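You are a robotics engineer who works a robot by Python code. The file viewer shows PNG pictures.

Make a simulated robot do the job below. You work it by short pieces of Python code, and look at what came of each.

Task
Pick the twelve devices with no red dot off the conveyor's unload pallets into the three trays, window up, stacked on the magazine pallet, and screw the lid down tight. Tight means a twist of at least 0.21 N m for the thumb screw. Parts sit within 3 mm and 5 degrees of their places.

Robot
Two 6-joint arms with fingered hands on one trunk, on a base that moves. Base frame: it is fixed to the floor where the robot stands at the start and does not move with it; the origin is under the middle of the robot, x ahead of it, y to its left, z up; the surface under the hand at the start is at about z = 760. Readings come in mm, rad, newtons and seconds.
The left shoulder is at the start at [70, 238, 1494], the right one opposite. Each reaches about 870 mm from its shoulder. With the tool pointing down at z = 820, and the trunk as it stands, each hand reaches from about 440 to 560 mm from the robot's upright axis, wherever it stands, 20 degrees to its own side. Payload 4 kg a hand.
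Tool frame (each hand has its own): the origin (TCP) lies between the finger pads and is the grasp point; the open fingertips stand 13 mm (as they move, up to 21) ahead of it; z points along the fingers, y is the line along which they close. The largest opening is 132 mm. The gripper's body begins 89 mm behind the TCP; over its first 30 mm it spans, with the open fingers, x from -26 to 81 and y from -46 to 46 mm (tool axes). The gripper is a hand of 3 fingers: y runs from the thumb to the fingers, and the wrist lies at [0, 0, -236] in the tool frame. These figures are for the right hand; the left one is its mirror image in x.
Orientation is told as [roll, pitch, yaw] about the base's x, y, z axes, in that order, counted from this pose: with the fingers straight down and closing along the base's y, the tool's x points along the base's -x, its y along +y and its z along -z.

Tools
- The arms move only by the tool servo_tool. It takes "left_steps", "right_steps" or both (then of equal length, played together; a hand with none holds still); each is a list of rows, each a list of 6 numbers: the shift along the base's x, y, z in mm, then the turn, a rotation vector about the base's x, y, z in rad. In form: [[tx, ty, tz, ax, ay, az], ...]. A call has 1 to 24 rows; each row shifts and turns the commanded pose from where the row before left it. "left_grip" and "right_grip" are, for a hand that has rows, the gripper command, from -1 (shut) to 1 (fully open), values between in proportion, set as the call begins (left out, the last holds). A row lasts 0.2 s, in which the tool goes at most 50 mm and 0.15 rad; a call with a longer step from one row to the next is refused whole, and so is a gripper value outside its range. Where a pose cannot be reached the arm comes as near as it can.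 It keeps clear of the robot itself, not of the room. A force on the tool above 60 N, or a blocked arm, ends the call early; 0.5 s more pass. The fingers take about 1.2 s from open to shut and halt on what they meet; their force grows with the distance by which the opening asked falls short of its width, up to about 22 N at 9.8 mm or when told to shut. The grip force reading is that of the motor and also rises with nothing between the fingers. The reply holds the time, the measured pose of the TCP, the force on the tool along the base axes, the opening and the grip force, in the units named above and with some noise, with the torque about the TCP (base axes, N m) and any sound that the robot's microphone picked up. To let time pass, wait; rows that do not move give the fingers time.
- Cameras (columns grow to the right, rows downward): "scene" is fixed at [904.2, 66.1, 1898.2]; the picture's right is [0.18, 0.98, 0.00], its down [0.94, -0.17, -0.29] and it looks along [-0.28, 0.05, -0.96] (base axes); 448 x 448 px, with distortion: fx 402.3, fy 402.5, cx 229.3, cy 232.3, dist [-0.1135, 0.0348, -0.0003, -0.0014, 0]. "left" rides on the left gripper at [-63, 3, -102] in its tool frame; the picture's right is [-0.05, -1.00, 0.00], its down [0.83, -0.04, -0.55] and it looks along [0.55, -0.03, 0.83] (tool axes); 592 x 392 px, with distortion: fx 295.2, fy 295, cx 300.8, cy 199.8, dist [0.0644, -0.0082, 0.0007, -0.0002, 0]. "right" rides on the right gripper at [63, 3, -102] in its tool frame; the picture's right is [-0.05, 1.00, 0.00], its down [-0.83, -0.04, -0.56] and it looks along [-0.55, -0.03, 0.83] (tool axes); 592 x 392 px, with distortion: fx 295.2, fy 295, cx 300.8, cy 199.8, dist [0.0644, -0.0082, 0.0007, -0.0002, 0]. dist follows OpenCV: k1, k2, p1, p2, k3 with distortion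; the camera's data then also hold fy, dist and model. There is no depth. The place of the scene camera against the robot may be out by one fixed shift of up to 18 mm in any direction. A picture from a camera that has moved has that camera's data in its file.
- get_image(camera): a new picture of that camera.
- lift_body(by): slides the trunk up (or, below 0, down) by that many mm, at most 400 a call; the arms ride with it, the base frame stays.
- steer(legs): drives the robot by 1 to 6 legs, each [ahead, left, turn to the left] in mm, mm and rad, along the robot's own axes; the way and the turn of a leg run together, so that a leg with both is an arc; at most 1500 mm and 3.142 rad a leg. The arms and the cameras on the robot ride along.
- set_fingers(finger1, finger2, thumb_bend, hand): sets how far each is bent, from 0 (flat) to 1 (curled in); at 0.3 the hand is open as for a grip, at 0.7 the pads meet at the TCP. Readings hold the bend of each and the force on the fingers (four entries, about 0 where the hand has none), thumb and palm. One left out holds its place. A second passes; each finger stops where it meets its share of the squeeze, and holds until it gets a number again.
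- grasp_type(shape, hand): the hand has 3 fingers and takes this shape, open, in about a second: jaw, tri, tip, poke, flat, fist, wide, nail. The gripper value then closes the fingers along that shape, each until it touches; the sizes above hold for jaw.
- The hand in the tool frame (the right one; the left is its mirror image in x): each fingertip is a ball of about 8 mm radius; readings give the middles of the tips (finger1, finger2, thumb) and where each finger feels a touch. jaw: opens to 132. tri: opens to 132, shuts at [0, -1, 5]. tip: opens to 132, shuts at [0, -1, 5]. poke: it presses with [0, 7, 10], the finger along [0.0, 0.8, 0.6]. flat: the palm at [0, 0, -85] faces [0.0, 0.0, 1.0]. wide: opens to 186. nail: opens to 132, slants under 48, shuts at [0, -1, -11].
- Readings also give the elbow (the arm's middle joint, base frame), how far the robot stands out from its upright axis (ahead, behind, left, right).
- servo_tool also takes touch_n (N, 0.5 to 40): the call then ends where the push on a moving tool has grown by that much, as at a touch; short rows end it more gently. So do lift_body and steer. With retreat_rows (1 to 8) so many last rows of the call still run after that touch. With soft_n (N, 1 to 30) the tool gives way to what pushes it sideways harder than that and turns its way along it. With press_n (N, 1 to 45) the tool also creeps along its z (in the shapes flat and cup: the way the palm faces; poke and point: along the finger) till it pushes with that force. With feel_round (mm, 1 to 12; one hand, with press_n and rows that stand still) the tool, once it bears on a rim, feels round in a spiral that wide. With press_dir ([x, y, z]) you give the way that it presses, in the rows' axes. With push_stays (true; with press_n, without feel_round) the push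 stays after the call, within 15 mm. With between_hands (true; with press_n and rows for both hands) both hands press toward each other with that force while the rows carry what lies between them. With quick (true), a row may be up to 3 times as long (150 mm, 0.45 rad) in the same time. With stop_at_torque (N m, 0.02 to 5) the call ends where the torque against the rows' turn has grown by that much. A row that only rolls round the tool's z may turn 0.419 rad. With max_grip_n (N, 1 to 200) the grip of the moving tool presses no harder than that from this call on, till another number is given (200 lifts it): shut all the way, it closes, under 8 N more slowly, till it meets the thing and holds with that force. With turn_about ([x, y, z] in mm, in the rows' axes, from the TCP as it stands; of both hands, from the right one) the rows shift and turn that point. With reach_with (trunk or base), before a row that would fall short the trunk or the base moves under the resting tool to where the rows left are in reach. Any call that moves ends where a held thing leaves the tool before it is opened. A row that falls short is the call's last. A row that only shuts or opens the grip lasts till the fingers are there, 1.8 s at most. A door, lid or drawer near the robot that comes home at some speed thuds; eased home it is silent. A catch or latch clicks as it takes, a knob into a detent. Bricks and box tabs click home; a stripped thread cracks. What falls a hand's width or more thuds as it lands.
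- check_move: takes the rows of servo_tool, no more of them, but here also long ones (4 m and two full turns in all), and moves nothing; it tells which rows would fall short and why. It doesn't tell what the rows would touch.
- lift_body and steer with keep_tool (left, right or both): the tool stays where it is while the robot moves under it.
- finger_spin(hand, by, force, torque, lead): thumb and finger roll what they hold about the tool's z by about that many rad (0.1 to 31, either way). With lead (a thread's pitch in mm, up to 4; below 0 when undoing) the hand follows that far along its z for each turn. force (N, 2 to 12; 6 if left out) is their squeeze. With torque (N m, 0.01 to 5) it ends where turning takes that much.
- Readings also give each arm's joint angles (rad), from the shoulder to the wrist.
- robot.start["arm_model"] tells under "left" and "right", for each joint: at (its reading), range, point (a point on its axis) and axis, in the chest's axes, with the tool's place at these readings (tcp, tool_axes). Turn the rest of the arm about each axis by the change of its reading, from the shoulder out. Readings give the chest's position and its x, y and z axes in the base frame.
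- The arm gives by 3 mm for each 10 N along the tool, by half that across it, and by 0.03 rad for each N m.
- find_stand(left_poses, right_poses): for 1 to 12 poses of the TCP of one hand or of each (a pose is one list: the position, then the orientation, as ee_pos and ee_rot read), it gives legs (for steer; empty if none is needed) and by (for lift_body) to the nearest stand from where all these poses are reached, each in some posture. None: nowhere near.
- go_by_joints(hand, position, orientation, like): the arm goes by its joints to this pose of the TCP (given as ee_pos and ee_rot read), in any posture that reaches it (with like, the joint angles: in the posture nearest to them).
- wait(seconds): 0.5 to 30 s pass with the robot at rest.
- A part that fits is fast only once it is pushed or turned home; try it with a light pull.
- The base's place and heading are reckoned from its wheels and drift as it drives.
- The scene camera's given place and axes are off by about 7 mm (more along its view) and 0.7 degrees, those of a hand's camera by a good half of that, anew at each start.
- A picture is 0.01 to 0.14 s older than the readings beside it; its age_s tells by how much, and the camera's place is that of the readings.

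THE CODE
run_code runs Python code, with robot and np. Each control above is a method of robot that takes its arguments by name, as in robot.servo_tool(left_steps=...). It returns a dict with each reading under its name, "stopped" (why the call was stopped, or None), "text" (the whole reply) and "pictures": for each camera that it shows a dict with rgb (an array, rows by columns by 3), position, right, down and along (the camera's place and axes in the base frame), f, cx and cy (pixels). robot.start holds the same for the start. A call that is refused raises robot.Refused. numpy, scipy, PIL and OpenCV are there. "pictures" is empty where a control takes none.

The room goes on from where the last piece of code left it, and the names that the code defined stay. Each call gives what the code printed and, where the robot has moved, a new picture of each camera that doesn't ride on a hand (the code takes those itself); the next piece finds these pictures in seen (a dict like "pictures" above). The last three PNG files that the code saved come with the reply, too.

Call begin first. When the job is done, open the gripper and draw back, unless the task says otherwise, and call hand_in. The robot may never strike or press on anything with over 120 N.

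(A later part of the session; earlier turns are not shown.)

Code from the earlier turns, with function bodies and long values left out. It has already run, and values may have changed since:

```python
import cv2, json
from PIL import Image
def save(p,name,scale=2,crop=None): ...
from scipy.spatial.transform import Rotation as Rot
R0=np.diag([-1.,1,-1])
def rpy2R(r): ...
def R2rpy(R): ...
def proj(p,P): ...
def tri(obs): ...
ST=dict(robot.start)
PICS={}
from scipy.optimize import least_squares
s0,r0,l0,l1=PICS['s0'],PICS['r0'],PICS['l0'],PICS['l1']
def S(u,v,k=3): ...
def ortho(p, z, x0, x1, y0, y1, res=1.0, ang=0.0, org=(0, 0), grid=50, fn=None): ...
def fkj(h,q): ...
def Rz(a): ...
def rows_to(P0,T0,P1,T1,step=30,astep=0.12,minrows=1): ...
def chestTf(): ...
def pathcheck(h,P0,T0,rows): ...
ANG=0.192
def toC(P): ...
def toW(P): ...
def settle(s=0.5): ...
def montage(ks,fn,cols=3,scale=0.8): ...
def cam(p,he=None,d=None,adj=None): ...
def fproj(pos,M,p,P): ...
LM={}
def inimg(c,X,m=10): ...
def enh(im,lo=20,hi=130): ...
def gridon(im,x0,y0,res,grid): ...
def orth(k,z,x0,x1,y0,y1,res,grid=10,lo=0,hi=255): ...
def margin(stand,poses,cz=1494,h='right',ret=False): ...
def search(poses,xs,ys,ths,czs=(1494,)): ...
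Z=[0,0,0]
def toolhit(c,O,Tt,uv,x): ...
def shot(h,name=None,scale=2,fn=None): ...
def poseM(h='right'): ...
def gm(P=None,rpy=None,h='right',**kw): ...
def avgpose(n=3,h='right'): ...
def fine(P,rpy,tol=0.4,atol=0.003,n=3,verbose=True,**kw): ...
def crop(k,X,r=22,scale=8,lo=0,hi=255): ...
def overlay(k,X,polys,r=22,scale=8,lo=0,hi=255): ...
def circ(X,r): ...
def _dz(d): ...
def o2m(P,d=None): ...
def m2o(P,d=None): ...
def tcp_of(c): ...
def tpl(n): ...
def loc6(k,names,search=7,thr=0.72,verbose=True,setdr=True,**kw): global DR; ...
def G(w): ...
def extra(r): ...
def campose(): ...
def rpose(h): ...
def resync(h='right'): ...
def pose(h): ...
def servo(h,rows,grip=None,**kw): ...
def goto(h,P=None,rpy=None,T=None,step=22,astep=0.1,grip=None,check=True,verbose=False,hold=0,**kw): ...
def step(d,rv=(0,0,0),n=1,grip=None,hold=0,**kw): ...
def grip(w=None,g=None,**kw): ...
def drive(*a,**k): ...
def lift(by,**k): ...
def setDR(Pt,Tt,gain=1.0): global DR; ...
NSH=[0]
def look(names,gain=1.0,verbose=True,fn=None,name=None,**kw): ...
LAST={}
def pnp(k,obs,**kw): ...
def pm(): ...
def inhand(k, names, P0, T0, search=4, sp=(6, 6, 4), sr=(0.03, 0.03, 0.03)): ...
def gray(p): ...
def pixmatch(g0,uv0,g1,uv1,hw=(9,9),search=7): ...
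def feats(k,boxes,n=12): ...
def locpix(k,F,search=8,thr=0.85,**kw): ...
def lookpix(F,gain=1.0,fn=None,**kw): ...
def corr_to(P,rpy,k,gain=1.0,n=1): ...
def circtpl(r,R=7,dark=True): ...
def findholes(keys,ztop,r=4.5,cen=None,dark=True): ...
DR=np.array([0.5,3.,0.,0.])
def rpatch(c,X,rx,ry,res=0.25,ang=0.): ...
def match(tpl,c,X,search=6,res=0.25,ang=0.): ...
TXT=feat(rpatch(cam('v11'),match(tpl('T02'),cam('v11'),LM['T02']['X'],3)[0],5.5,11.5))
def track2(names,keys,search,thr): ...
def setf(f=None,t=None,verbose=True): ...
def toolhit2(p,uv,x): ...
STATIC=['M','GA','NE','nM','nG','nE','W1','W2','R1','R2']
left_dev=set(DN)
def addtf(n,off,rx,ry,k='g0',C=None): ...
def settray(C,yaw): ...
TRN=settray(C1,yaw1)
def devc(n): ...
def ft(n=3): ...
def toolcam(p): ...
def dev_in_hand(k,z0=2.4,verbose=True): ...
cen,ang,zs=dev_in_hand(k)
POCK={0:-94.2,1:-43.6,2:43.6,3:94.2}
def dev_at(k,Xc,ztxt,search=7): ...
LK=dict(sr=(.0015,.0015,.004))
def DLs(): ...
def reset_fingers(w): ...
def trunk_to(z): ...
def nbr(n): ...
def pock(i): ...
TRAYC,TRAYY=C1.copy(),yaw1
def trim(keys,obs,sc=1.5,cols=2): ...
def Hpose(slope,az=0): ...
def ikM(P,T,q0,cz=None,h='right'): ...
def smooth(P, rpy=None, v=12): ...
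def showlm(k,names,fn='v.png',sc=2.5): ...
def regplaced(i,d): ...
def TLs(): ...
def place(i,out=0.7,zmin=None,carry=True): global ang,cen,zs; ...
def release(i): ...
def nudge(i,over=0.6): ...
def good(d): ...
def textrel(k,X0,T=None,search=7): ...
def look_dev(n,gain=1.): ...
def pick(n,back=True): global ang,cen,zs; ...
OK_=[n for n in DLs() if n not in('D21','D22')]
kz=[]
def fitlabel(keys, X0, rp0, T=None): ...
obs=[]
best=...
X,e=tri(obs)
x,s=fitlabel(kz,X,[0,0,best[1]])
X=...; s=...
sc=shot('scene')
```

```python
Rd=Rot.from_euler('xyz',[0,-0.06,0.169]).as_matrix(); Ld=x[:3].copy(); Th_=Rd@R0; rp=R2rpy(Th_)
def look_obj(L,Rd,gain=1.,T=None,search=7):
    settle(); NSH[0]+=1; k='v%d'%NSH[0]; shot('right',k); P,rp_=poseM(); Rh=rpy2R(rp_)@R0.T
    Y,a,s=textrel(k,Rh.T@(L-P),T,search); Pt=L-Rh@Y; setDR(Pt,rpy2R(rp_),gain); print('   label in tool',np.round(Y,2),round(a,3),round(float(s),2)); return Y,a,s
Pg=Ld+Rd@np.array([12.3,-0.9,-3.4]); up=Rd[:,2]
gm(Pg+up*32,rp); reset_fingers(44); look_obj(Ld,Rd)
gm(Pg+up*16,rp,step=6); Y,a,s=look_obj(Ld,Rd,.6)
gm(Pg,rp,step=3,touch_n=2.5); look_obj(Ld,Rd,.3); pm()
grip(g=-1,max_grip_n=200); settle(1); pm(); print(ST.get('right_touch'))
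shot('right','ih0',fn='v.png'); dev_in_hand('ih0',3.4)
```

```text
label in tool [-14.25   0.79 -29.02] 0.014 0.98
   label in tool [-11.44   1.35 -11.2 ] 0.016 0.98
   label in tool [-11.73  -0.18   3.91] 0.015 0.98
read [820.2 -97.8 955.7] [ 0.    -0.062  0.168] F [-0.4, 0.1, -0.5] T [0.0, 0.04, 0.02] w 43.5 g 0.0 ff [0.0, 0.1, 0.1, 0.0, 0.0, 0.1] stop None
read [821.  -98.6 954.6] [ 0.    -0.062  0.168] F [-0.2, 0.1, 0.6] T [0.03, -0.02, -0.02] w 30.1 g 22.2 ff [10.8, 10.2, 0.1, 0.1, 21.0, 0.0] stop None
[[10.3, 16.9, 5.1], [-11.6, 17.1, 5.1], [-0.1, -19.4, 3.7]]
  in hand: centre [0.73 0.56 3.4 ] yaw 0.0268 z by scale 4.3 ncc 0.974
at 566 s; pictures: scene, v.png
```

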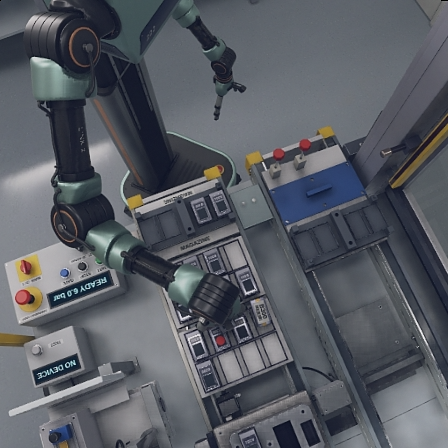

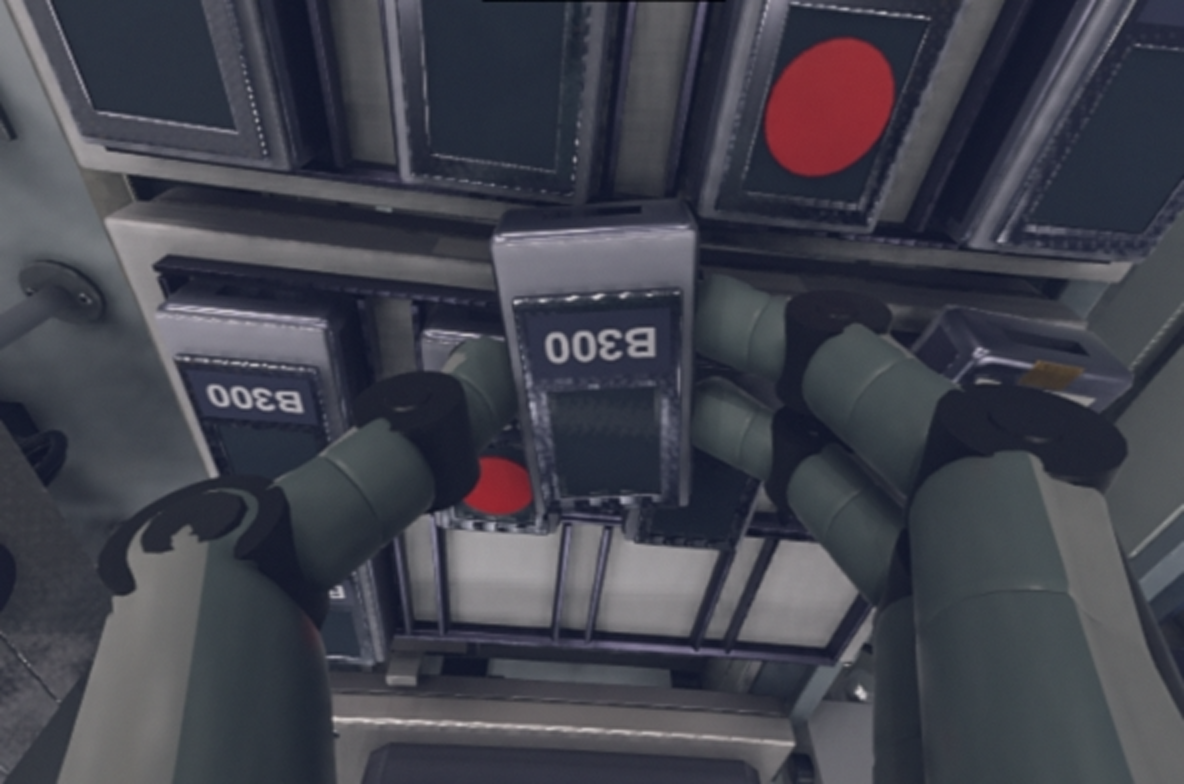

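```python
def hs(): return ST['right_width'],ST['right_finger forces'][:2]+[ST['right_finger forces'][4]],ST['right_fingertips']
smooth([Pg[0],Pg[1],968],rp,v=6); smooth([927,-75,968],Z); print(hs())
smooth([927,-70,945],Z,v=6); print(hs()); t0=ST['time_s']
for j in range(8):
    smooth([927,-100,945],Z); smooth([927,-30,945],Z)
    shot('right','ih'); c_,a_,z_=dev_in_hand('ih',4.3,False); print(round(ST['time_s']-t0),hs(),np.round(c_,2),round(a_,3),round(z_,1))
```

```text
(30.1, [10.9, 10.2, 20.8], [[11.5, 21.9, 5.5], [-12.5, 22.5, 5.3], [-0.1, -24.0, 3.6]])
(30.1, [10.7, 10.2, 20.9], [[11.5, 21.9, 5.5], [-12.5, 22.5, 5.3], [-0.1, -24.0, 3.6]])
4 (30.1, [10.7, 10.2, 20.9], [[11.5, 21.9, 5.5], [-12.5, 22.5, 5.3], [-0.1, -24.0, 3.6]]) [0.31 0.59 4.3 ] 0.025 4.1
8 (30.1, [10.7, 10.5, 21.2], [[11.5, 21.9, 5.5], [-12.5, 22.5, 5.3], [-0.1, -24.0, 3.6]]) [0.29 0.5  4.3 ] 0.022 4.1
13 (30.1, [10.6, 10.6, 21.2], [[11.5, 21.9, 5.5], [-12.5, 22.5, 5.3], [-0.1, -24.0, 3.6]]) [0.31 0.49 4.3 ] 0.022 4.1
17 (30.1, [10.7, 10.6, 21.1], [[11.5, 21.9, 5.5], [-12.5, 22.5, 5.3], [-0.1, -24.0, 3.6]]) [0.31 0.48 4.3 ] 0.021 4.1
22 (30.1, [10.7, 10.4, 21.3], [[11.5, 21.9, 5.5], [-12.5, 22.5, 5.3], [-0.1, -24.0, 3.6]]) [0.32 0.45 4.3 ] 0.02 4.2
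26 (30.1, [10.8, 10.4, 21.2], [[11.5, 21.9, 5.5], [-12.5, 22.5, 5.3], [-0.1, -24.0, 3.6]]) [0.33 0.43 4.3 ] 0.018 4.2
30 (30.1, [10.7, 10.5, 21.2], [[11.5, 21.9, 5.5], [-12.5, 22.5, 5.3], [-0.1, -24.0, 3.6]]) [0.35 0.45 4.3 ] 0.02 4.2
34 (30.1, [10.7, 10.5, 21.3], [[11.5, 21.9, 5.5], [-12.5, 22.5, 5.3], [-0.1, -24.0, 3.6]]) [0.36 0.45 4.3 ] 0.02 4.0
at 607 s; pictures: scene
```

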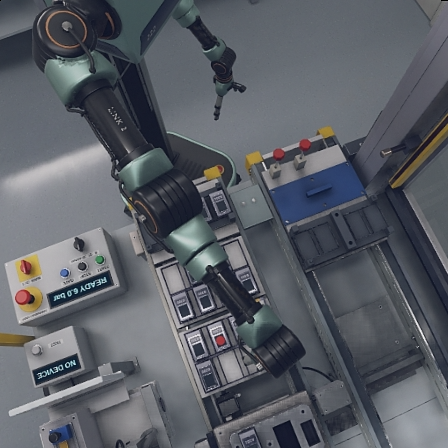

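```python
zs=4.15
for n in ['D11','D12','R1']:
    if n in STATIC: STATIC.remove(n)
SKIP={'D11','D12'}
def DLs(): return [n for n in sorted(left_dev) if n not in SKIP]+STATIC
smooth([927,-85,968],Z,v=8); smooth([780,-92,968],Z); print(hs()); trunk_to(1494); print(hs())
k=place(1,out=0.0,zmin=6.5); save(PICS[k],'v.png',2); print(ST.get('right_touch'))
```

```text
(30.8, [10.2, 11.3, 21.5], [[11.5, 21.9, 5.5], [-11.9, 22.0, 3.9], [-0.1, -24.0, 3.6]])
(30.8, [10.5, 10.5, 21.0], [[11.5, 21.9, 5.5], [-11.8, 22.9, 4.7], [-0.1, -24.0, 3.6]])
  in hand: centre [0.5  0.7  4.15] yaw 0.0231 z by scale 3.9 ncc 0.972
  >> stopped in row 3 (right hand): the force on the tool changed by as much as was asked; the commanded pose now lies on the row's line, as far along as the tool got
  pocket 1 device off [-0.41 -1.48] above seat 11.6 F [-0.21, 0.44, -0.79] ff [11.7, 9.5, 0.1, 0.0, 21.4, 0.1] 4/7
[[10.4, 16.8, 5.1], [-11.9, 18.2, 5.6], [0.3, -19.3, 4.6]]
at 628 s; pictures: scene, v.png
```

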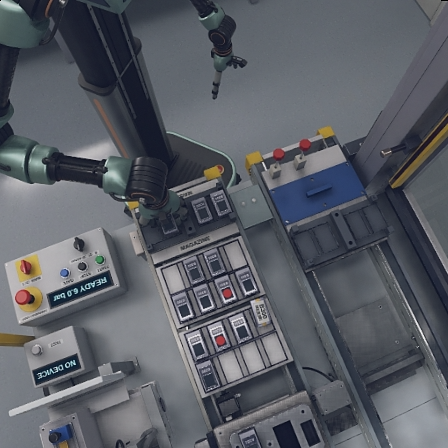

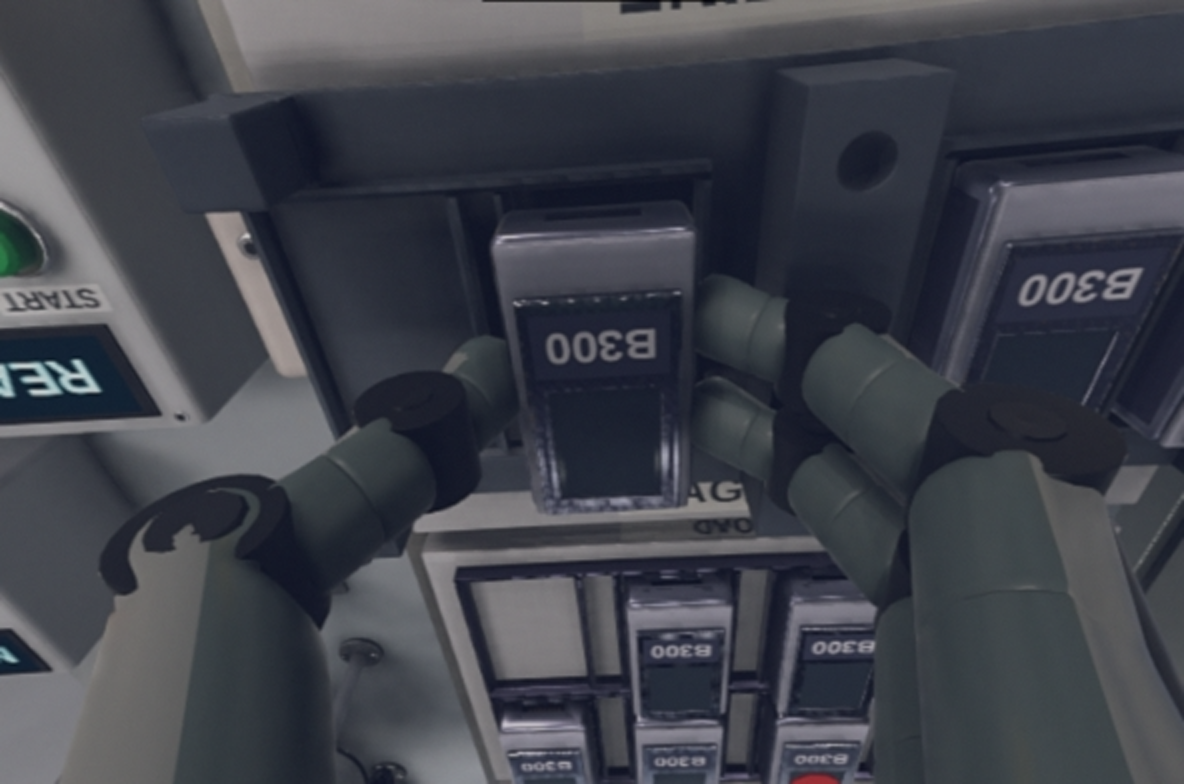

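```python
print(ST['text'][-900:])
ims=[]
for kk in ['ih']+['v%d'%i for i in range(NSH[0]-3,NSH[0]+1)]:
    st=PICS[kk]['st']; c_,a_,z_=dev_in_hand(kk,4.15,False); print(kk,np.round(c_,2),round(a_,3),round(z_,1),st['right_fingertips'],st['right_finger forces'],st['right_width'],st['right_mean force'])
    im=PICS[kk]['rgb'][85:275,215:395].copy(); im=cv2.resize(enh(im,10,170),None,fx=2,fy=2,interpolation=cv2.INTER_CUBIC); cv2.putText(im,kk,(5,25),0,1,(255,255,0),2); ims.append(im)
im=np.hstack(ims)
for y in [40,66,340]: cv2.line(im,(0,y),(im.shape[1],y),(0,255,0),1)
Image.fromarray(im).save('o.png')
```

```text
0.0, 1.11, 0.087, -0.646, 1.527]
left_elbow: [-108.8, 75.0, 1197.5]
right_ee_pos: [569.2, -29.3, 963.6]
right_ee_rot: [0.001, -0.002, 0.169]
right_ft_force: [0.0, 0.0, -0.4]
right_mean force: [-0.21, 0.44, -0.79]
right_torque: [0.01, 0.01, 0.0]
right_width: 30.6
right_grip_force: 22.3
right_shape: jaw
right_bend: [0.61, 0.61, 0.6]
right_finger forces: [11.7, 9.5, 0.1, 0.0, 21.4, 0.1]
right_fingertips: [[11.9, 21.8, 4.9], [-11.8, 22.9, 4.7], [-0.1, -24.0, 3.6]]
right_touch: [[10.4, 16.8, 5.1], [-11.9, 18.2, 5.6], [0.3, -19.3, 4.6]]
right_joint angles: [-0.552, 0.653, 0.0, 2.094, 0.546, -1.454, -0.489]
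right_elbow: [454.7, -318.7, 1261.8]
trunk travel left (down, up): [-940.0, 0.0]
robot x, y, heading: [128.5, -34.1, 0.942]
stands out: [321.0, 271.0, 349.0, 508.0]
chest position: [130.0, -35.0, 1493.9]
chest axes: [[0.5892, 0.808, -0.0003], [-0.808, 0.5892, 0.0006], [0.0006, -0.0001, 1.0]]
ih [0.44 0.46 4.15] 0.021 4.1 [[11.5, 21.9, 5.5], [-12.5, 22.5, 5.3], [-0.1, -24.0, 3.6]] [10.7, 10.5, 0.1, 0.0, 21.3, 0.0] 30.1 [-0.16, -0.15, 0.49]
v72 [0.5  0.7  4.15] 0.023 3.9 [[12.0, 22.8, 5.5], [-11.8, 22.9, 4.7], [-0.1, -24.0, 3.6]] [11.4, 9.4, 0.0, 0.1, 20.9, 0.0] 30.6 [0.17, -0.29, -0.09]
v73 [0.51 0.69 4.15] 0.023 3.9 [[12.0, 22.8, 5.5], [-11.8, 22.9, 4.7], [-0.1, -24.0, 3.6]] [11.4, 9.4, 0.0, 0.0, 20.8, 0.1] 30.6 [-0.03, 0.0, 0.05]
v74 [0.51 0.66 4.15] 0.023 4.0 [[11.9, 21.8, 4.9], [-11.8, 22.9, 4.7], [-0.1, -24.0, 3.6]] [12.6, 9.4, 0.1, 0.1, 21.2, 0.0] 30.6 [0.04, -0.78, -0.33]
v75 [0.56 0.65 4.15] 0.025 3.9 [[11.9, 21.8, 4.9], [-11.8, 22.9, 4.7], [-0.1, -24.0, 3.6]] [11.7, 9.5, 0.1, 0.0, 21.4, 0.1] 30.6 [-0.21, 0.44, -0.79]
at 628 s; pictures: o.png
```

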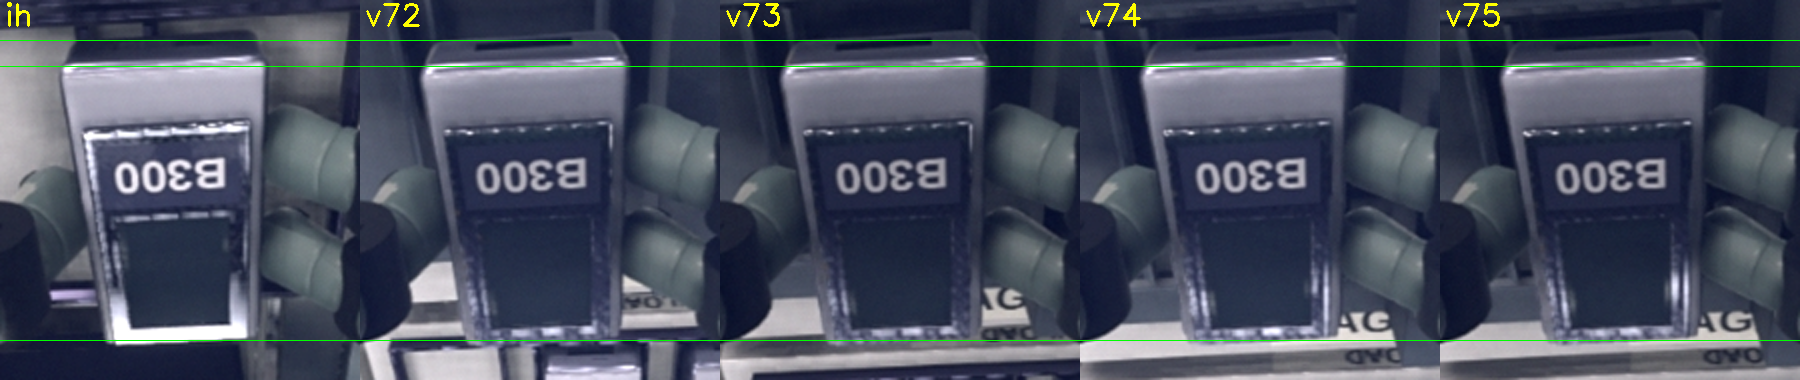

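```python
def release(i):
    PC=pock(i); top=TRAYC[2]
    grip(32.5); settle(); print('  eased',hs(),ST['right_mean force'])
    if i>=2: setf(f=0.54,verbose=False)
    else: setf(t=0.54,verbose=False)
    settle(); step([0,0,8],n=4); gm([poseM()[0][0],poseM()[0][1],top+31],step=8); k=look(TLs(),gain=.5,verbose=False,fn='v0.png',**LK)
    d=dev_at(k,PC,top-1.6,9); print('  placed',d,LAST['n']); return d
step([0,-2,0],n=2); step([0,0,-6],n=5,touch_n=2.5); k=look(TLs(),gain=.3,**LK); Pt=PICS[k]['tcp'][0]
print('off',np.round(Pt[:2]+cen[:2]-pock(1)[:2],2),'above',Pt[2]-(TRAYC[2]-1.6-zs),hs())
d=release(1)
if not good(d): d=nudge(1)
print(good(d))
```

```text
>> stopped in row 5 (right hand): the force on the tool changed by as much as was asked; the commanded pose now lies on the row's line, as far along as the tool got
v76 seen TCP [ 556.   -139.97  960.48] [ 0.0238 -0.003  -0.0158] off [0.19 0.72 0.01] n 4/7 med 0.31 DR [ 3.189e+00 -7.200e-02  2.000e-03 -1.580e-01]
off [-0.46 -3.38] above 8.83305480122101 (30.1, [14.0, 10.4, 22.1], [[11.9, 21.8, 4.9], [-11.8, 22.9, 4.7], [-0.1, -24.0, 3.6]])
  eased (33.0, [3.0, 2.1, 2.2], [[11.5, 23.0, 4.9], [-11.8, 22.9, 4.7], [-0.3, -27.5, 3.5]]) [0.77, -2.24, 0.56]
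  >> stopped in row 3 (right hand): the held thing left the tool; the commanded pose is now the measured one
  placed {'off': [-0.01, -3.09], 'yaw': 0.068, 'dz': 1.5, 'ncc': 0.97} 7/8
  tips [[12.9, -22.1, -44.1], [-12.4, -22.6, -43.8], [0.2, -27.2, -3.5]]
read [ 557.3 -134.   947.6] [ 0.003  0.    -0.001] F [0.3, -1.1, -0.1] T [-0.01, -0.01, 0.01] w 26.9 g 0.9 ff [0.1, 0.1, 0.1, 0.0, 1.4, 0.0] stop None
  nudged {'off': [-1.18, 0.99], 'yaw': 0.007, 'dz': -0.1, 'ncc': 0.97}
True
at 649 s; pictures: scene, v0.png, v.png
```

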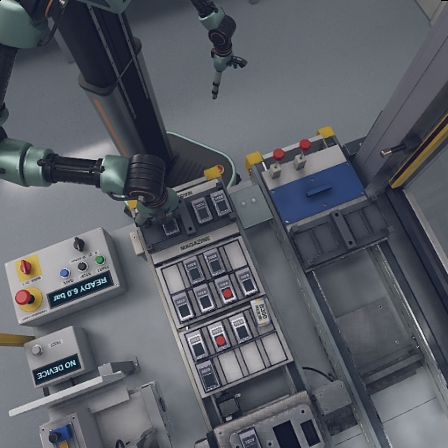

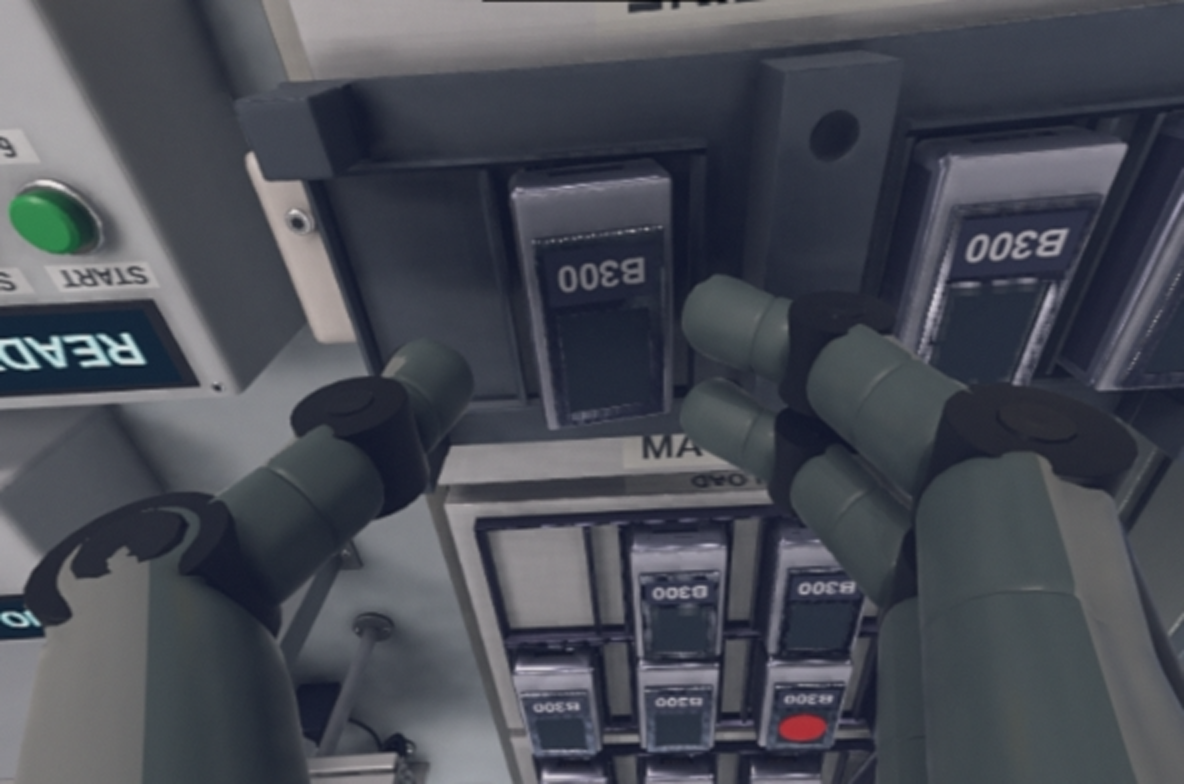

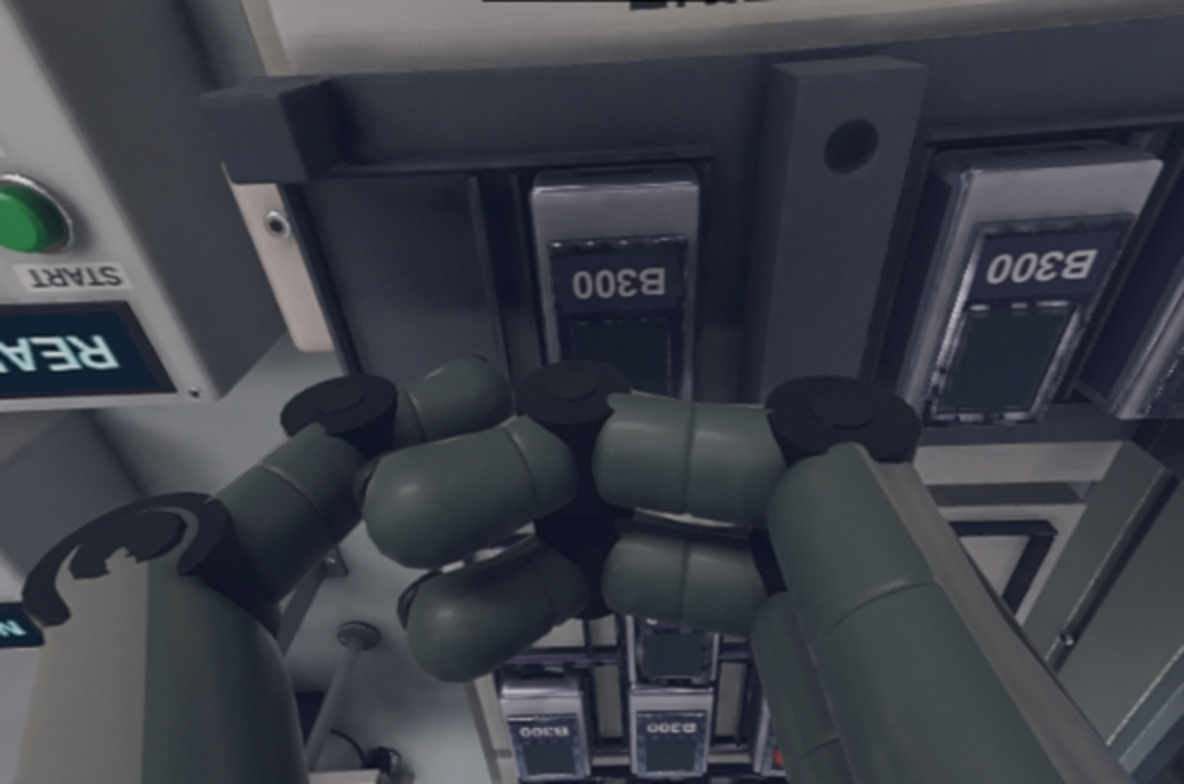

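```python
regplaced(1,d); GF=200
def release(i):
    PC=pock(i); top=TRAYC[2]
    grip(32.5); settle(); grip(39); settle(); print('  opened',hs()[:2],ST['right_mean force'])
    step([0,0,8],n=4); gm([poseM()[0][0],poseM()[0][1],top+31],step=8); k=look(TLs(),gain=.5,verbose=False,fn='v0.png',**LK)
    d=dev_at(k,PC,top-1.6,9); print('  placed',d,LAST['n']); return d
step([0,0,8]); pick('D30',back=False)
smooth([927,-160,947],Z,v=6); t0=ST['time_s']
for j in range(7):
    smooth([927,-40,947],Z); smooth([927,-160,947],Z)
    shot('right','ih'); c_,a_,z_=dev_in_hand('ih',zs,False); print(round(ST['time_s']-t0),hs(),np.round(c_,2),round(a_,3),round(z_,1))
```

```text
D30 nbrs False False yaw 0.008 ncc 0.98 w 41.0
  down at [-1.   -1.75  1.41] F [0.21, 0.16, -0.22] ff [0.1, 0.0, 0.1, 0.1, 0.1, 0.0]
  again [ 0.2  -1.12  0.27] F [-0.26, 0.17, 0.27] ff [0.2, 0.3, 0.0, 0.1, 0.0, 0.0]
  grip w 32.4 ff [6.2, 7.3, 0.0, 0.0, 10.5, 0.0] [[11.8, 19.5, 5.6], [-12.0, 20.2, 6.2], [0.1, -16.6, 3.9]] F [0.0, 1.54, 1.64]
  in hand: centre [-0.12  2.11  2.62] yaw 0.0167 z by scale 2.7 ncc 0.962
6 (31.9, [10.6, 10.5, 21.2], [[12.3, 24.1, 5.3], [-11.1, 23.3, 6.0], [-0.2, -22.4, 3.6]]) [-0.01  1.58  2.67] 0.009 2.7
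13 (31.9, [10.6, 10.6, 21.0], [[12.3, 24.1, 5.3], [-11.1, 23.3, 6.0], [-0.2, -22.4, 3.6]]) [-0.    1.5   2.67] 0.008 2.6
19 (31.9, [10.6, 10.5, 21.1], [[12.3, 24.1, 5.3], [-11.1, 23.3, 6.0], [-0.2, -22.4, 3.6]]) [0.01 1.47 2.67] 0.009 2.5
26 (31.9, [10.6, 10.7, 21.4], [[12.3, 24.1, 5.3], [-11.1, 23.3, 6.0], [-0.2, -22.4, 3.6]]) [-0.01  1.5   2.67] 0.008 2.7
32 (31.9, [10.6, 11.0, 21.3], [[12.3, 24.1, 5.3], [-11.1, 23.3, 6.0], [-0.2, -22.4, 3.6]]) [-0.    1.49  2.67] 0.008 2.5
38 (31.9, [10.5, 10.9, 21.3], [[12.3, 24.1, 5.3], [-11.1, 23.3, 6.0], [-0.2, -22.4, 3.6]]) [0.   1.49 2.67] 0.009 2.6
44 (31.5, [9.6, 11.3, 20.9], [[12.3, 24.1, 5.3], [-11.1, 23.3, 6.0], [-0.2, -22.4, 3.6]]) [-0.15  1.65  2.67] 0.007 2.2
at 722 s; pictures: scene
```

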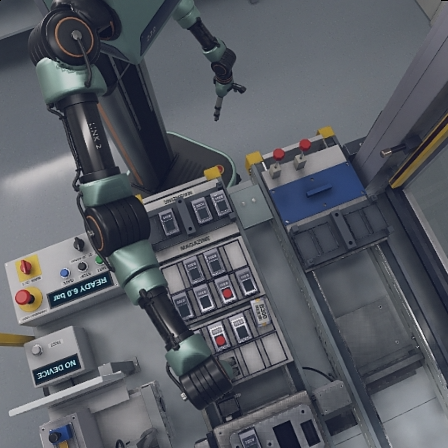

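```python
zs=2.25
smooth([927,-150,968],Z,v=8); smooth([780,-110,968],Z,v=16); print(hs()); trunk_to(1494); print(hs())
k=place(0,out=1.0,zmin=3); d=release(0)
if not good(d): d=nudge(0)
print(good(d))
```

```text
(31.5, [9.6, 11.2, 20.8], [[12.3, 24.1, 5.3], [-11.1, 23.3, 6.0], [-0.2, -22.4, 3.6]])
(31.5, [9.5, 11.2, 20.8], [[12.3, 24.1, 5.3], [-11.1, 23.3, 6.0], [-0.2, -22.4, 3.6]])
  in hand: centre [0.34 1.63 2.25] yaw 0.0098 z by scale 2.3 ncc 0.974
  >> stopped in row 7 (right hand): the force on the tool changed by as much as was asked; the commanded pose now lies on the row's line, as far along as the tool got
  pocket 0 device off [0.51 0.34] above seat 5.0 F [-0.58, 0.49, -0.49] ff [10.9, 10.9, 0.0, 0.1, 21.3, 0.0] 2/2
  opened (38.8, [2.7, 2.7, 0.0]) [0.73, -3.35, 2.06]
  placed {'off': [0.28, -0.09], 'yaw': 0.005, 'dz': -0.6, 'ncc': 0.98} 4/5
True
at 748 s; pictures: scene, v0.png
```

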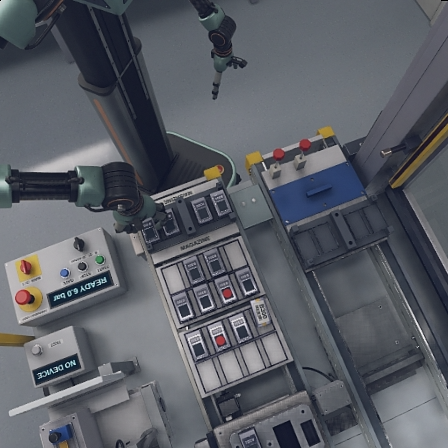

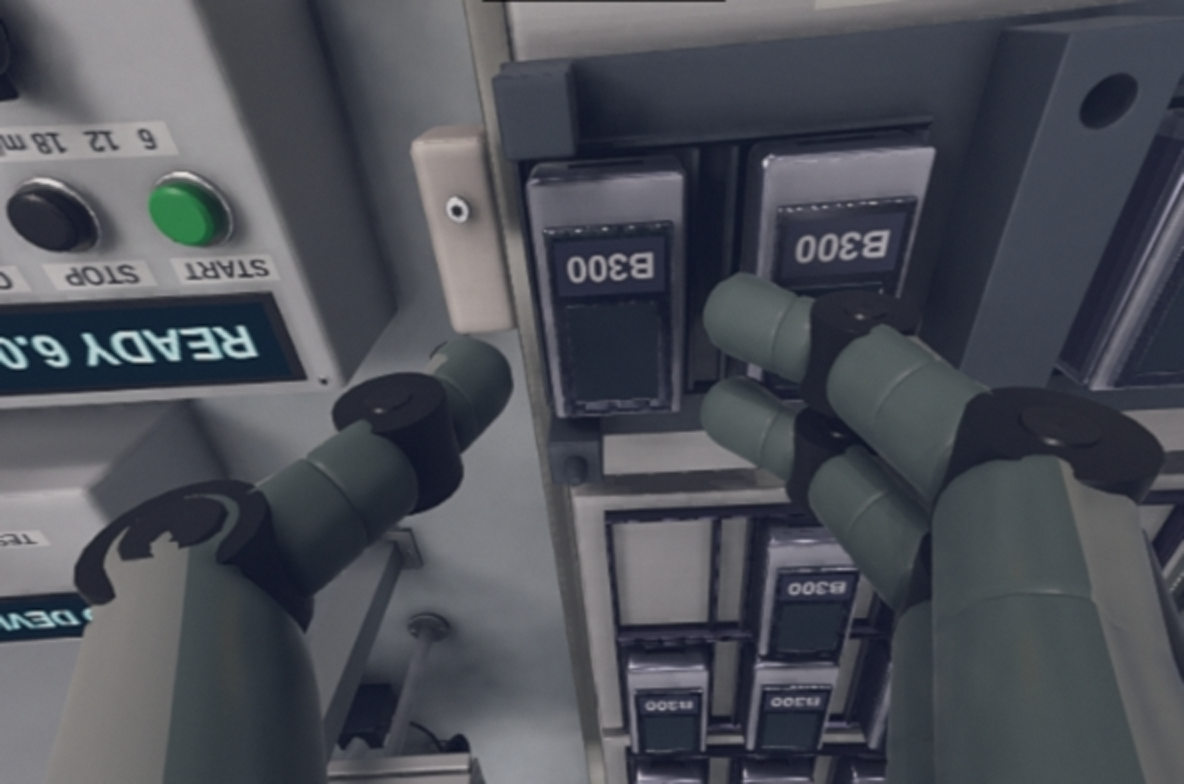

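```python
regplaced(0,d)
def inspect(tag):
    top=TRAYC[2]; grip(g=1); settle(1); keys=[]
    for i,(x_,y_,z_) in enumerate([(565,-140,top+45),(565,-92,top+55),(565,-45,top+45),(600,-92,top+50)]):
        try: gm([x_,y_,min(z_,ZMAX)],Z,step=12)
        except RuntimeError as e: print(e); continue
        keys.append(look(TRN+DLs(),name='%s%d'%(tag,i),verbose=False,**LK))
    C,yw=findholes(keys,top,cen=TRAYC)
    for i in range(4):
        PC=C+Rz(yw)@np.array([0,POCK[i],0]); obs=[];kk=[]
        for k in keys:
            X0=PC+[-12,.4,-1.6]
            if not inimg(cam(k),X0,25): continue
            X,s=match(TXT,cam(k),X0,4)
            if X is not None and s>0.85: obs.append(X); kk.append(k)
        x,s=fitlabel(kk,np.mean(obs,0),[0,0,0]); cen_=x[:3]+Rot.from_euler('xyz',x[3:]).apply([12,-.4,0])
        print('pocket',i,'off',np.round(cen_-PC+[0,0,1.6],2),'tilt/yaw deg',np.round(np.degrees(x[3:]),1),'views',len(kk),'ncc',round(float(s),2))
    montage(keys,'m.png',cols=2,scale=1.4); return C,yw
ZMAX=1015
C1,yaw1=inspect('i1_')
```

```text
hole [519.39 -91.89 956.38] on plane [519.27 -91.86 957.4 ] 3
 hole [595.06 -91.77 956.89] on plane [594.77 -91.77 957.4 ] 4
 centre [557.02 -91.81 957.4 ] yaw 0.0012 span 75.5
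pocket 0 off [-0.17 -0.08 -0.35] tilt/yaw deg [ 0.7  2.3 -0.2] views 2 ncc 0.94
pocket 1 off [-0.85  0.47 -1.66] tilt/yaw deg [-0.6  0.2  0. ] views 2 ncc 0.98
pocket 2 off [ 0.78 -0.37 -1.79] tilt/yaw deg [ 1.  -0.3  0.5] views 3 ncc 0.96
pocket 3 off [ 0.2   0.51 -2.3 ] tilt/yaw deg [ 2.  -0.5  0.9] views 2 ncc 0.98
at 759 s; pictures: scene, m.png
```

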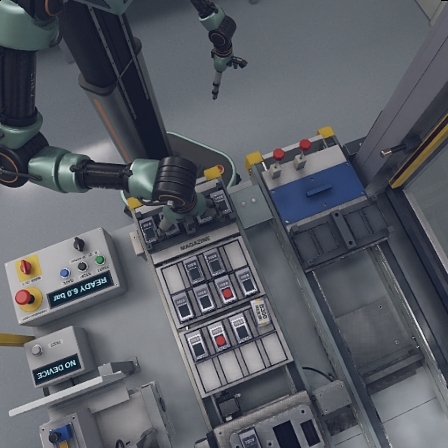

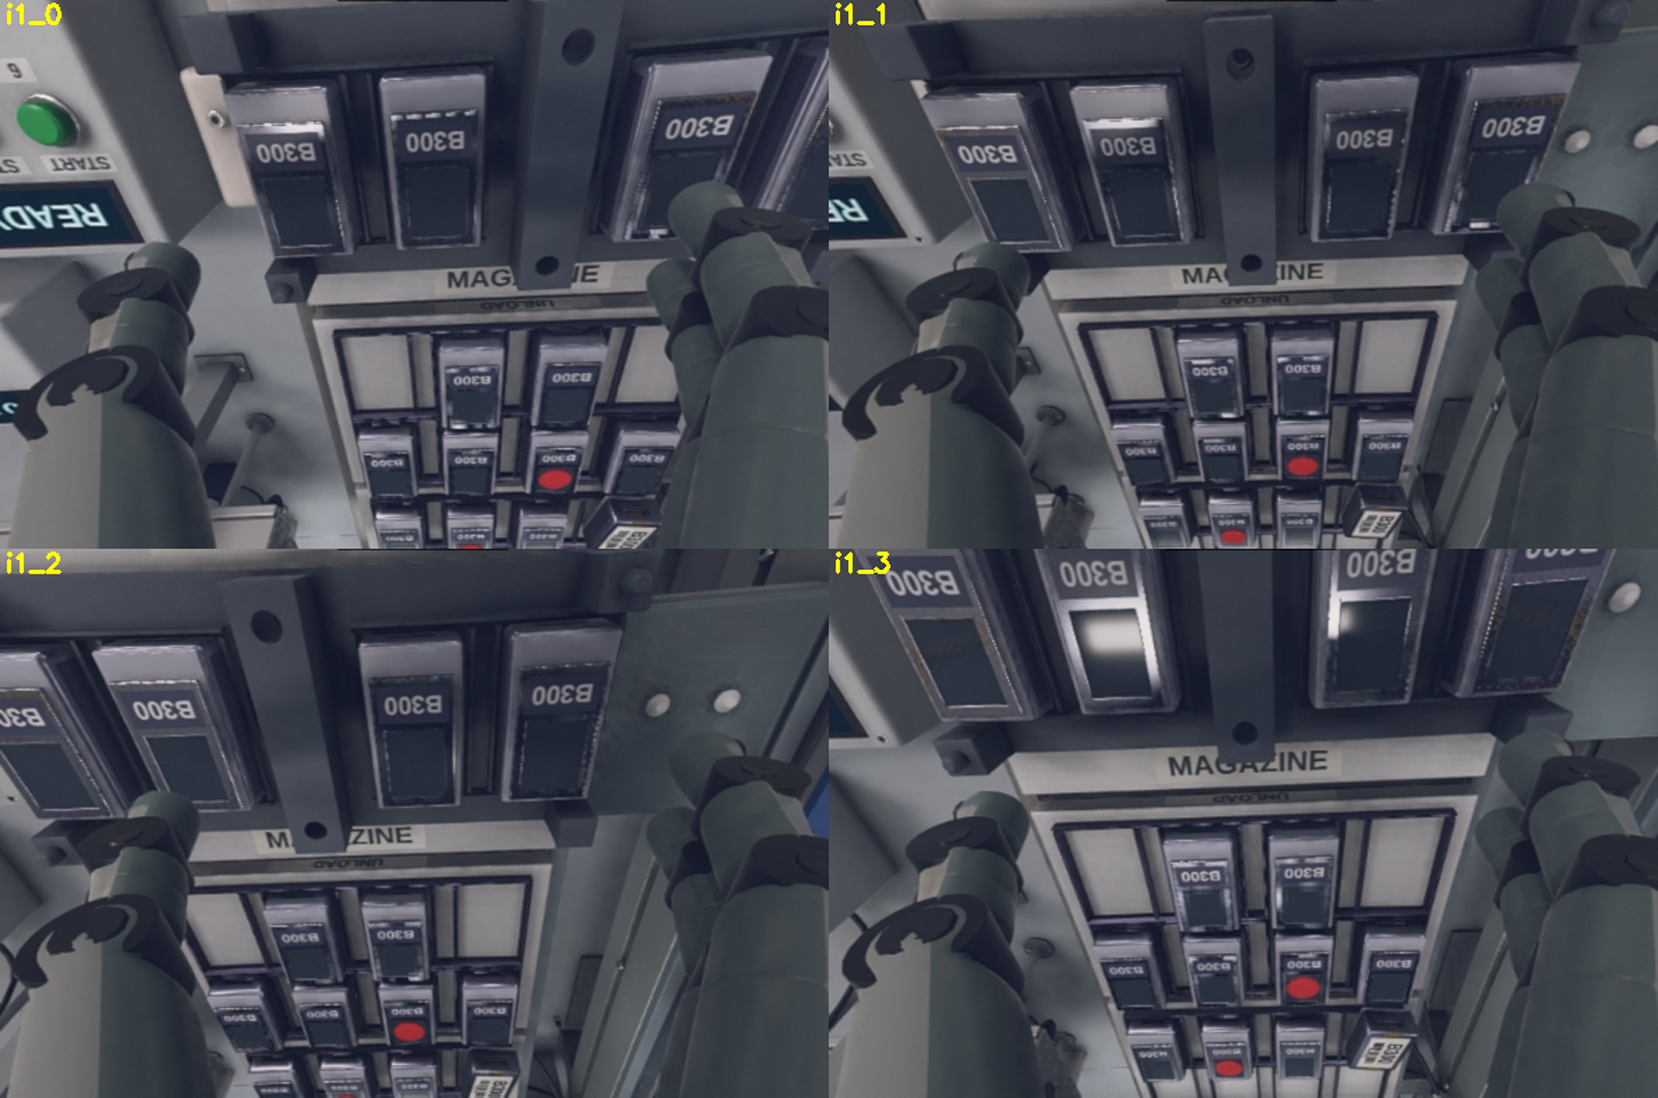

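```python
Image.fromarray(np.vstack([orth(k,954.6,505,610,-215,30,0.2,10,10,150) for k in ['i1_0','i1_1','i1_2']])).save('o.png')
for cz in [1494,1420,1353]:
  for az in [0.3,0.75,1.05,1.3,1.57]:
    for P in [[927,-13,960]]:
        print(cz,az,P,*[np.array(a).tolist() for a in ikM(np.array(P,float),Hpose(0.2,az),[0.2,0.6,0,1.3,0.3,-0.5,1.5],cz)])
```

```text
1494 0.3 [927, -13, 960] [0.22, 0.31, 0.0, 0.77, -2.23, -0.36, 3.0] 366.9 [[470.0, -194.0, 1203.0], [701.0, -81.0, 1018.0]]
1494 0.75 [927, -13, 960] [0.35, 0.45, 0.0, 0.41, -0.38, 0.68, 2.27] 9.7 [[554.0, -171.0, 1262.0], [749.0, -176.0, 1012.0]]
1494 1.05 [927, -13, 960] [0.3, 0.51, 0.0, 0.53, 2.47, -0.91, -0.58] 64.3 [[567.0, -179.0, 1275.0], [769.0, -197.0, 1031.0]]
1494 1.3 [927, -13, 960] [0.61, 0.53, 0.0, 0.03, 2.22, -1.35, -0.64] 132.4 [[530.0, -232.0, 1244.0], [782.0, -201.0, 1055.0]]
1494 1.57 [927, -13, 960] [0.66, 0.55, 0.0, 0.03, 2.03, -1.63, -0.56] 201.6 [[542.0, -230.0, 1253.0], [803.0, -198.0, 1077.0]]
1420 0.3 [927, -13, 960] [0.08, 0.38, 0.0, 1.16, -1.43, -0.3, 3.0] 140.7 [[453.0, -238.0, 1126.0], [704.0, -83.0, 1009.0]]
1420 0.75 [927, -13, 960] [0.12, 0.55, 0.0, 0.96, -0.47, 0.38, 2.54] 0.0 [[492.0, -270.0, 1153.0], [756.0, -172.0, 1007.0]]
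1420 1.05 [927, -13, 960] [0.4, 0.59, 0.0, 0.47, 2.37, -0.91, -0.52] 0.0 [[550.0, -231.0, 1187.0], [810.0, -215.0, 1007.0]]
1420 1.3 [927, -13, 960] [0.62, 0.6, 0.0, 0.15, 2.17, -1.29, -0.54] 67.6 [[541.0, -253.0, 1184.0], [816.0, -215.0, 1031.0]]
1420 1.57 [927, -13, 960] [0.72, 0.61, 0.0, 0.06, 1.97, -1.63, -0.5] 152.8 [[558.0, -236.0, 1196.0], [836.0, -205.0, 1046.0]]
1353 0.3 [927, -13, 960] [0.02, 0.46, 0.0, 1.43, -0.84, -0.39, 2.93] 0.0 [[455.0, -270.0, 1067.0], [704.0, -83.0, 1007.0]]
1353 0.75 [927, -13, 960] [-0.0, 0.68, 0.0, 1.27, 2.43, -0.19, -0.2] 0.0 [[490.0, -315.0, 1103.0], [756.0, -172.0, 1007.0]]
1353 1.05 [927, -13, 960] [0.16, 0.72, 0.0, 0.97, 2.36, -0.69, -0.22] 0.0 [[526.0, -297.0, 1120.0], [810.0, -215.0, 1007.0]]
1353 1.3 [927, -13, 960] [0.57, 0.69, 0.0, 0.36, 2.14, -1.21, -0.39] 0.0 [[587.0, -230.0, 1161.0], [864.0, -237.0, 1007.0]]
1353 1.57 [927, -13, 960] [0.75, 0.67, 0.0, 0.16, 1.94, -1.56, -0.42] 78.8 [[569.0, -256.0, 1146.0], [864.0, -222.0, 1035.0]]
at 759 s; pictures: o.png
```

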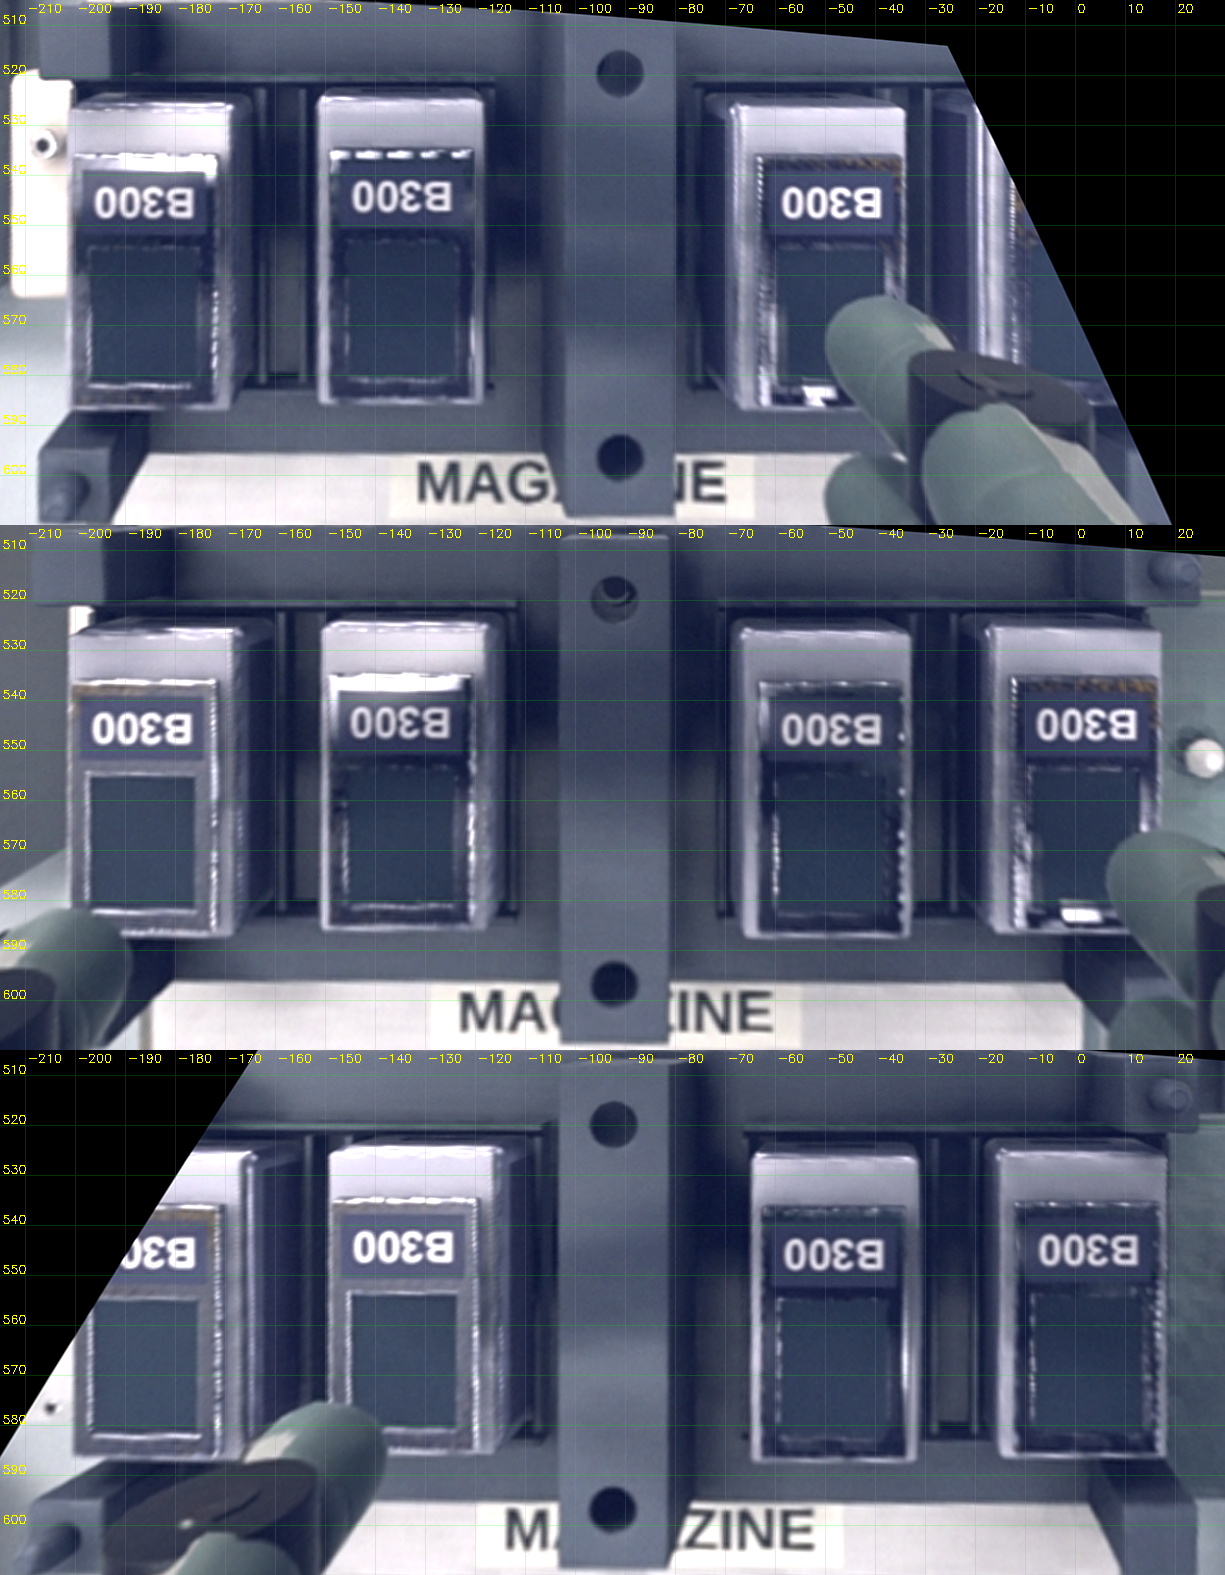

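```python
for nme,a,b in [('hood r',(372,1125),(612,598)),('hood l',(30,1243),(381,636)),('brkt',(303,1102),(552,590)),('frame',(465,1150),(683,548))]:
    X,e=tri([(s0,S(*a)),(r0,S(*b,2))]); print(nme,np.round(toC(X)),e)
def jpath(P0,P1,q1,n):
    # orientation follows a joint-space blend, TCP a straight line (map frame)
    c,A=chestTf(); q0=np.array(ST['right_joint angles']); out=[]
    for t in np.linspace(0,1,n+1)[1:]:
        _,T,_,_=fkj('right',q0+(np.array(q1)-q0)*t); out.append((np.array(P0)+(np.array(P1)-np.array(P0))*t,Rz(DR[2]-ANG)@A@T))
    return out
def follow(path,dry=False):
    P,T=pose('right'); P0,T0=P.copy(),T.copy(); rows=[]
    for Pm,Tm in path:
        P1=toW(m2o(Pm)); T1=Rz(ANG-DR[2])@Tm; rows+=rows_to(P,T,P1,T1,14,0.1); P,T=P1,T1
    w,q=pathcheck('right',P0,T0,rows)
    if dry or w>3:
        print('rows',len(rows),'worst',round(w,1),np.round(q,2))
        if w>3: raise RuntimeError('unreachable')
        return
    for i in range(0,len(rows),24):
        r=servo('right',rows[i:i+24])
        if r['stopped'] or r['short']: raise RuntimeError('stopped '+str(r['stopped']))
gm([690,-92,1010],Z); gm([780,-92,1000],Z); trunk_to(1353); gm([890,-30,1010],Z); grip(50)
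AZ=1.2; SL=0.2; TH=Hpose(SL,AZ); PH=np.array([915,-25,1010.])
qH,e,pts=ikM(PH,TH,[0.3,0.7,0,0.8,2.3,-0.9,-0.3]); print(qH,e,pts,ST['right_joint angles'])
path=jpath(poseM()[0],PH,qH,26); path[-1]=(PH,TH); follow(path,dry=True)
print([np.round(T[:,2],2).tolist() for P,T in path[::4]]); print([np.round(T[:,0],2).tolist() for P,T in path[::4]])
```

```text
hood r [ 863. -355.  955.] [[-2.4, 0.8], [3.4, -1.3]]
hood l [ 865. -584.  962.] [[15.5, -1.6], [-21.3, 8.5]]
brkt [ 830. -393.  967.] [[-1.5, 0.4], [2.3, -0.8]]
frame [ 906. -304.  881.] [[-0.2, 0.1], [0.2, -0.1]]
[ 0.12  0.85  0.    1.05  2.37 -0.83 -0.12] 0.0 [[ 537. -326. 1145.]
 [ 830. -242. 1057.]] [0.787, 0.546, 0.0, 1.026, 0.393, -1.868, -1.105]
rows 31 worst 0.0 [ 0.12  0.85  0.    1.05  2.37 -0.83 -0.12]
[[-0.01, 0.06, -1.0], [-0.05, 0.3, -0.95], [-0.07, 0.53, -0.85], [-0.05, 0.72, -0.7], [0.02, 0.85, -0.52], [0.14, 0.92, -0.36], [0.31, 0.92, -0.23]]
[[-1.0, 0.03, 0.01], [-0.98, 0.15, 0.1], [-0.92, 0.28, 0.25], [-0.8, 0.39, 0.46], [-0.59, 0.43, 0.68], [-0.31, 0.38, 0.87], [-0.0, 0.24, 0.97]]
at 769 s; pictures: scene
```

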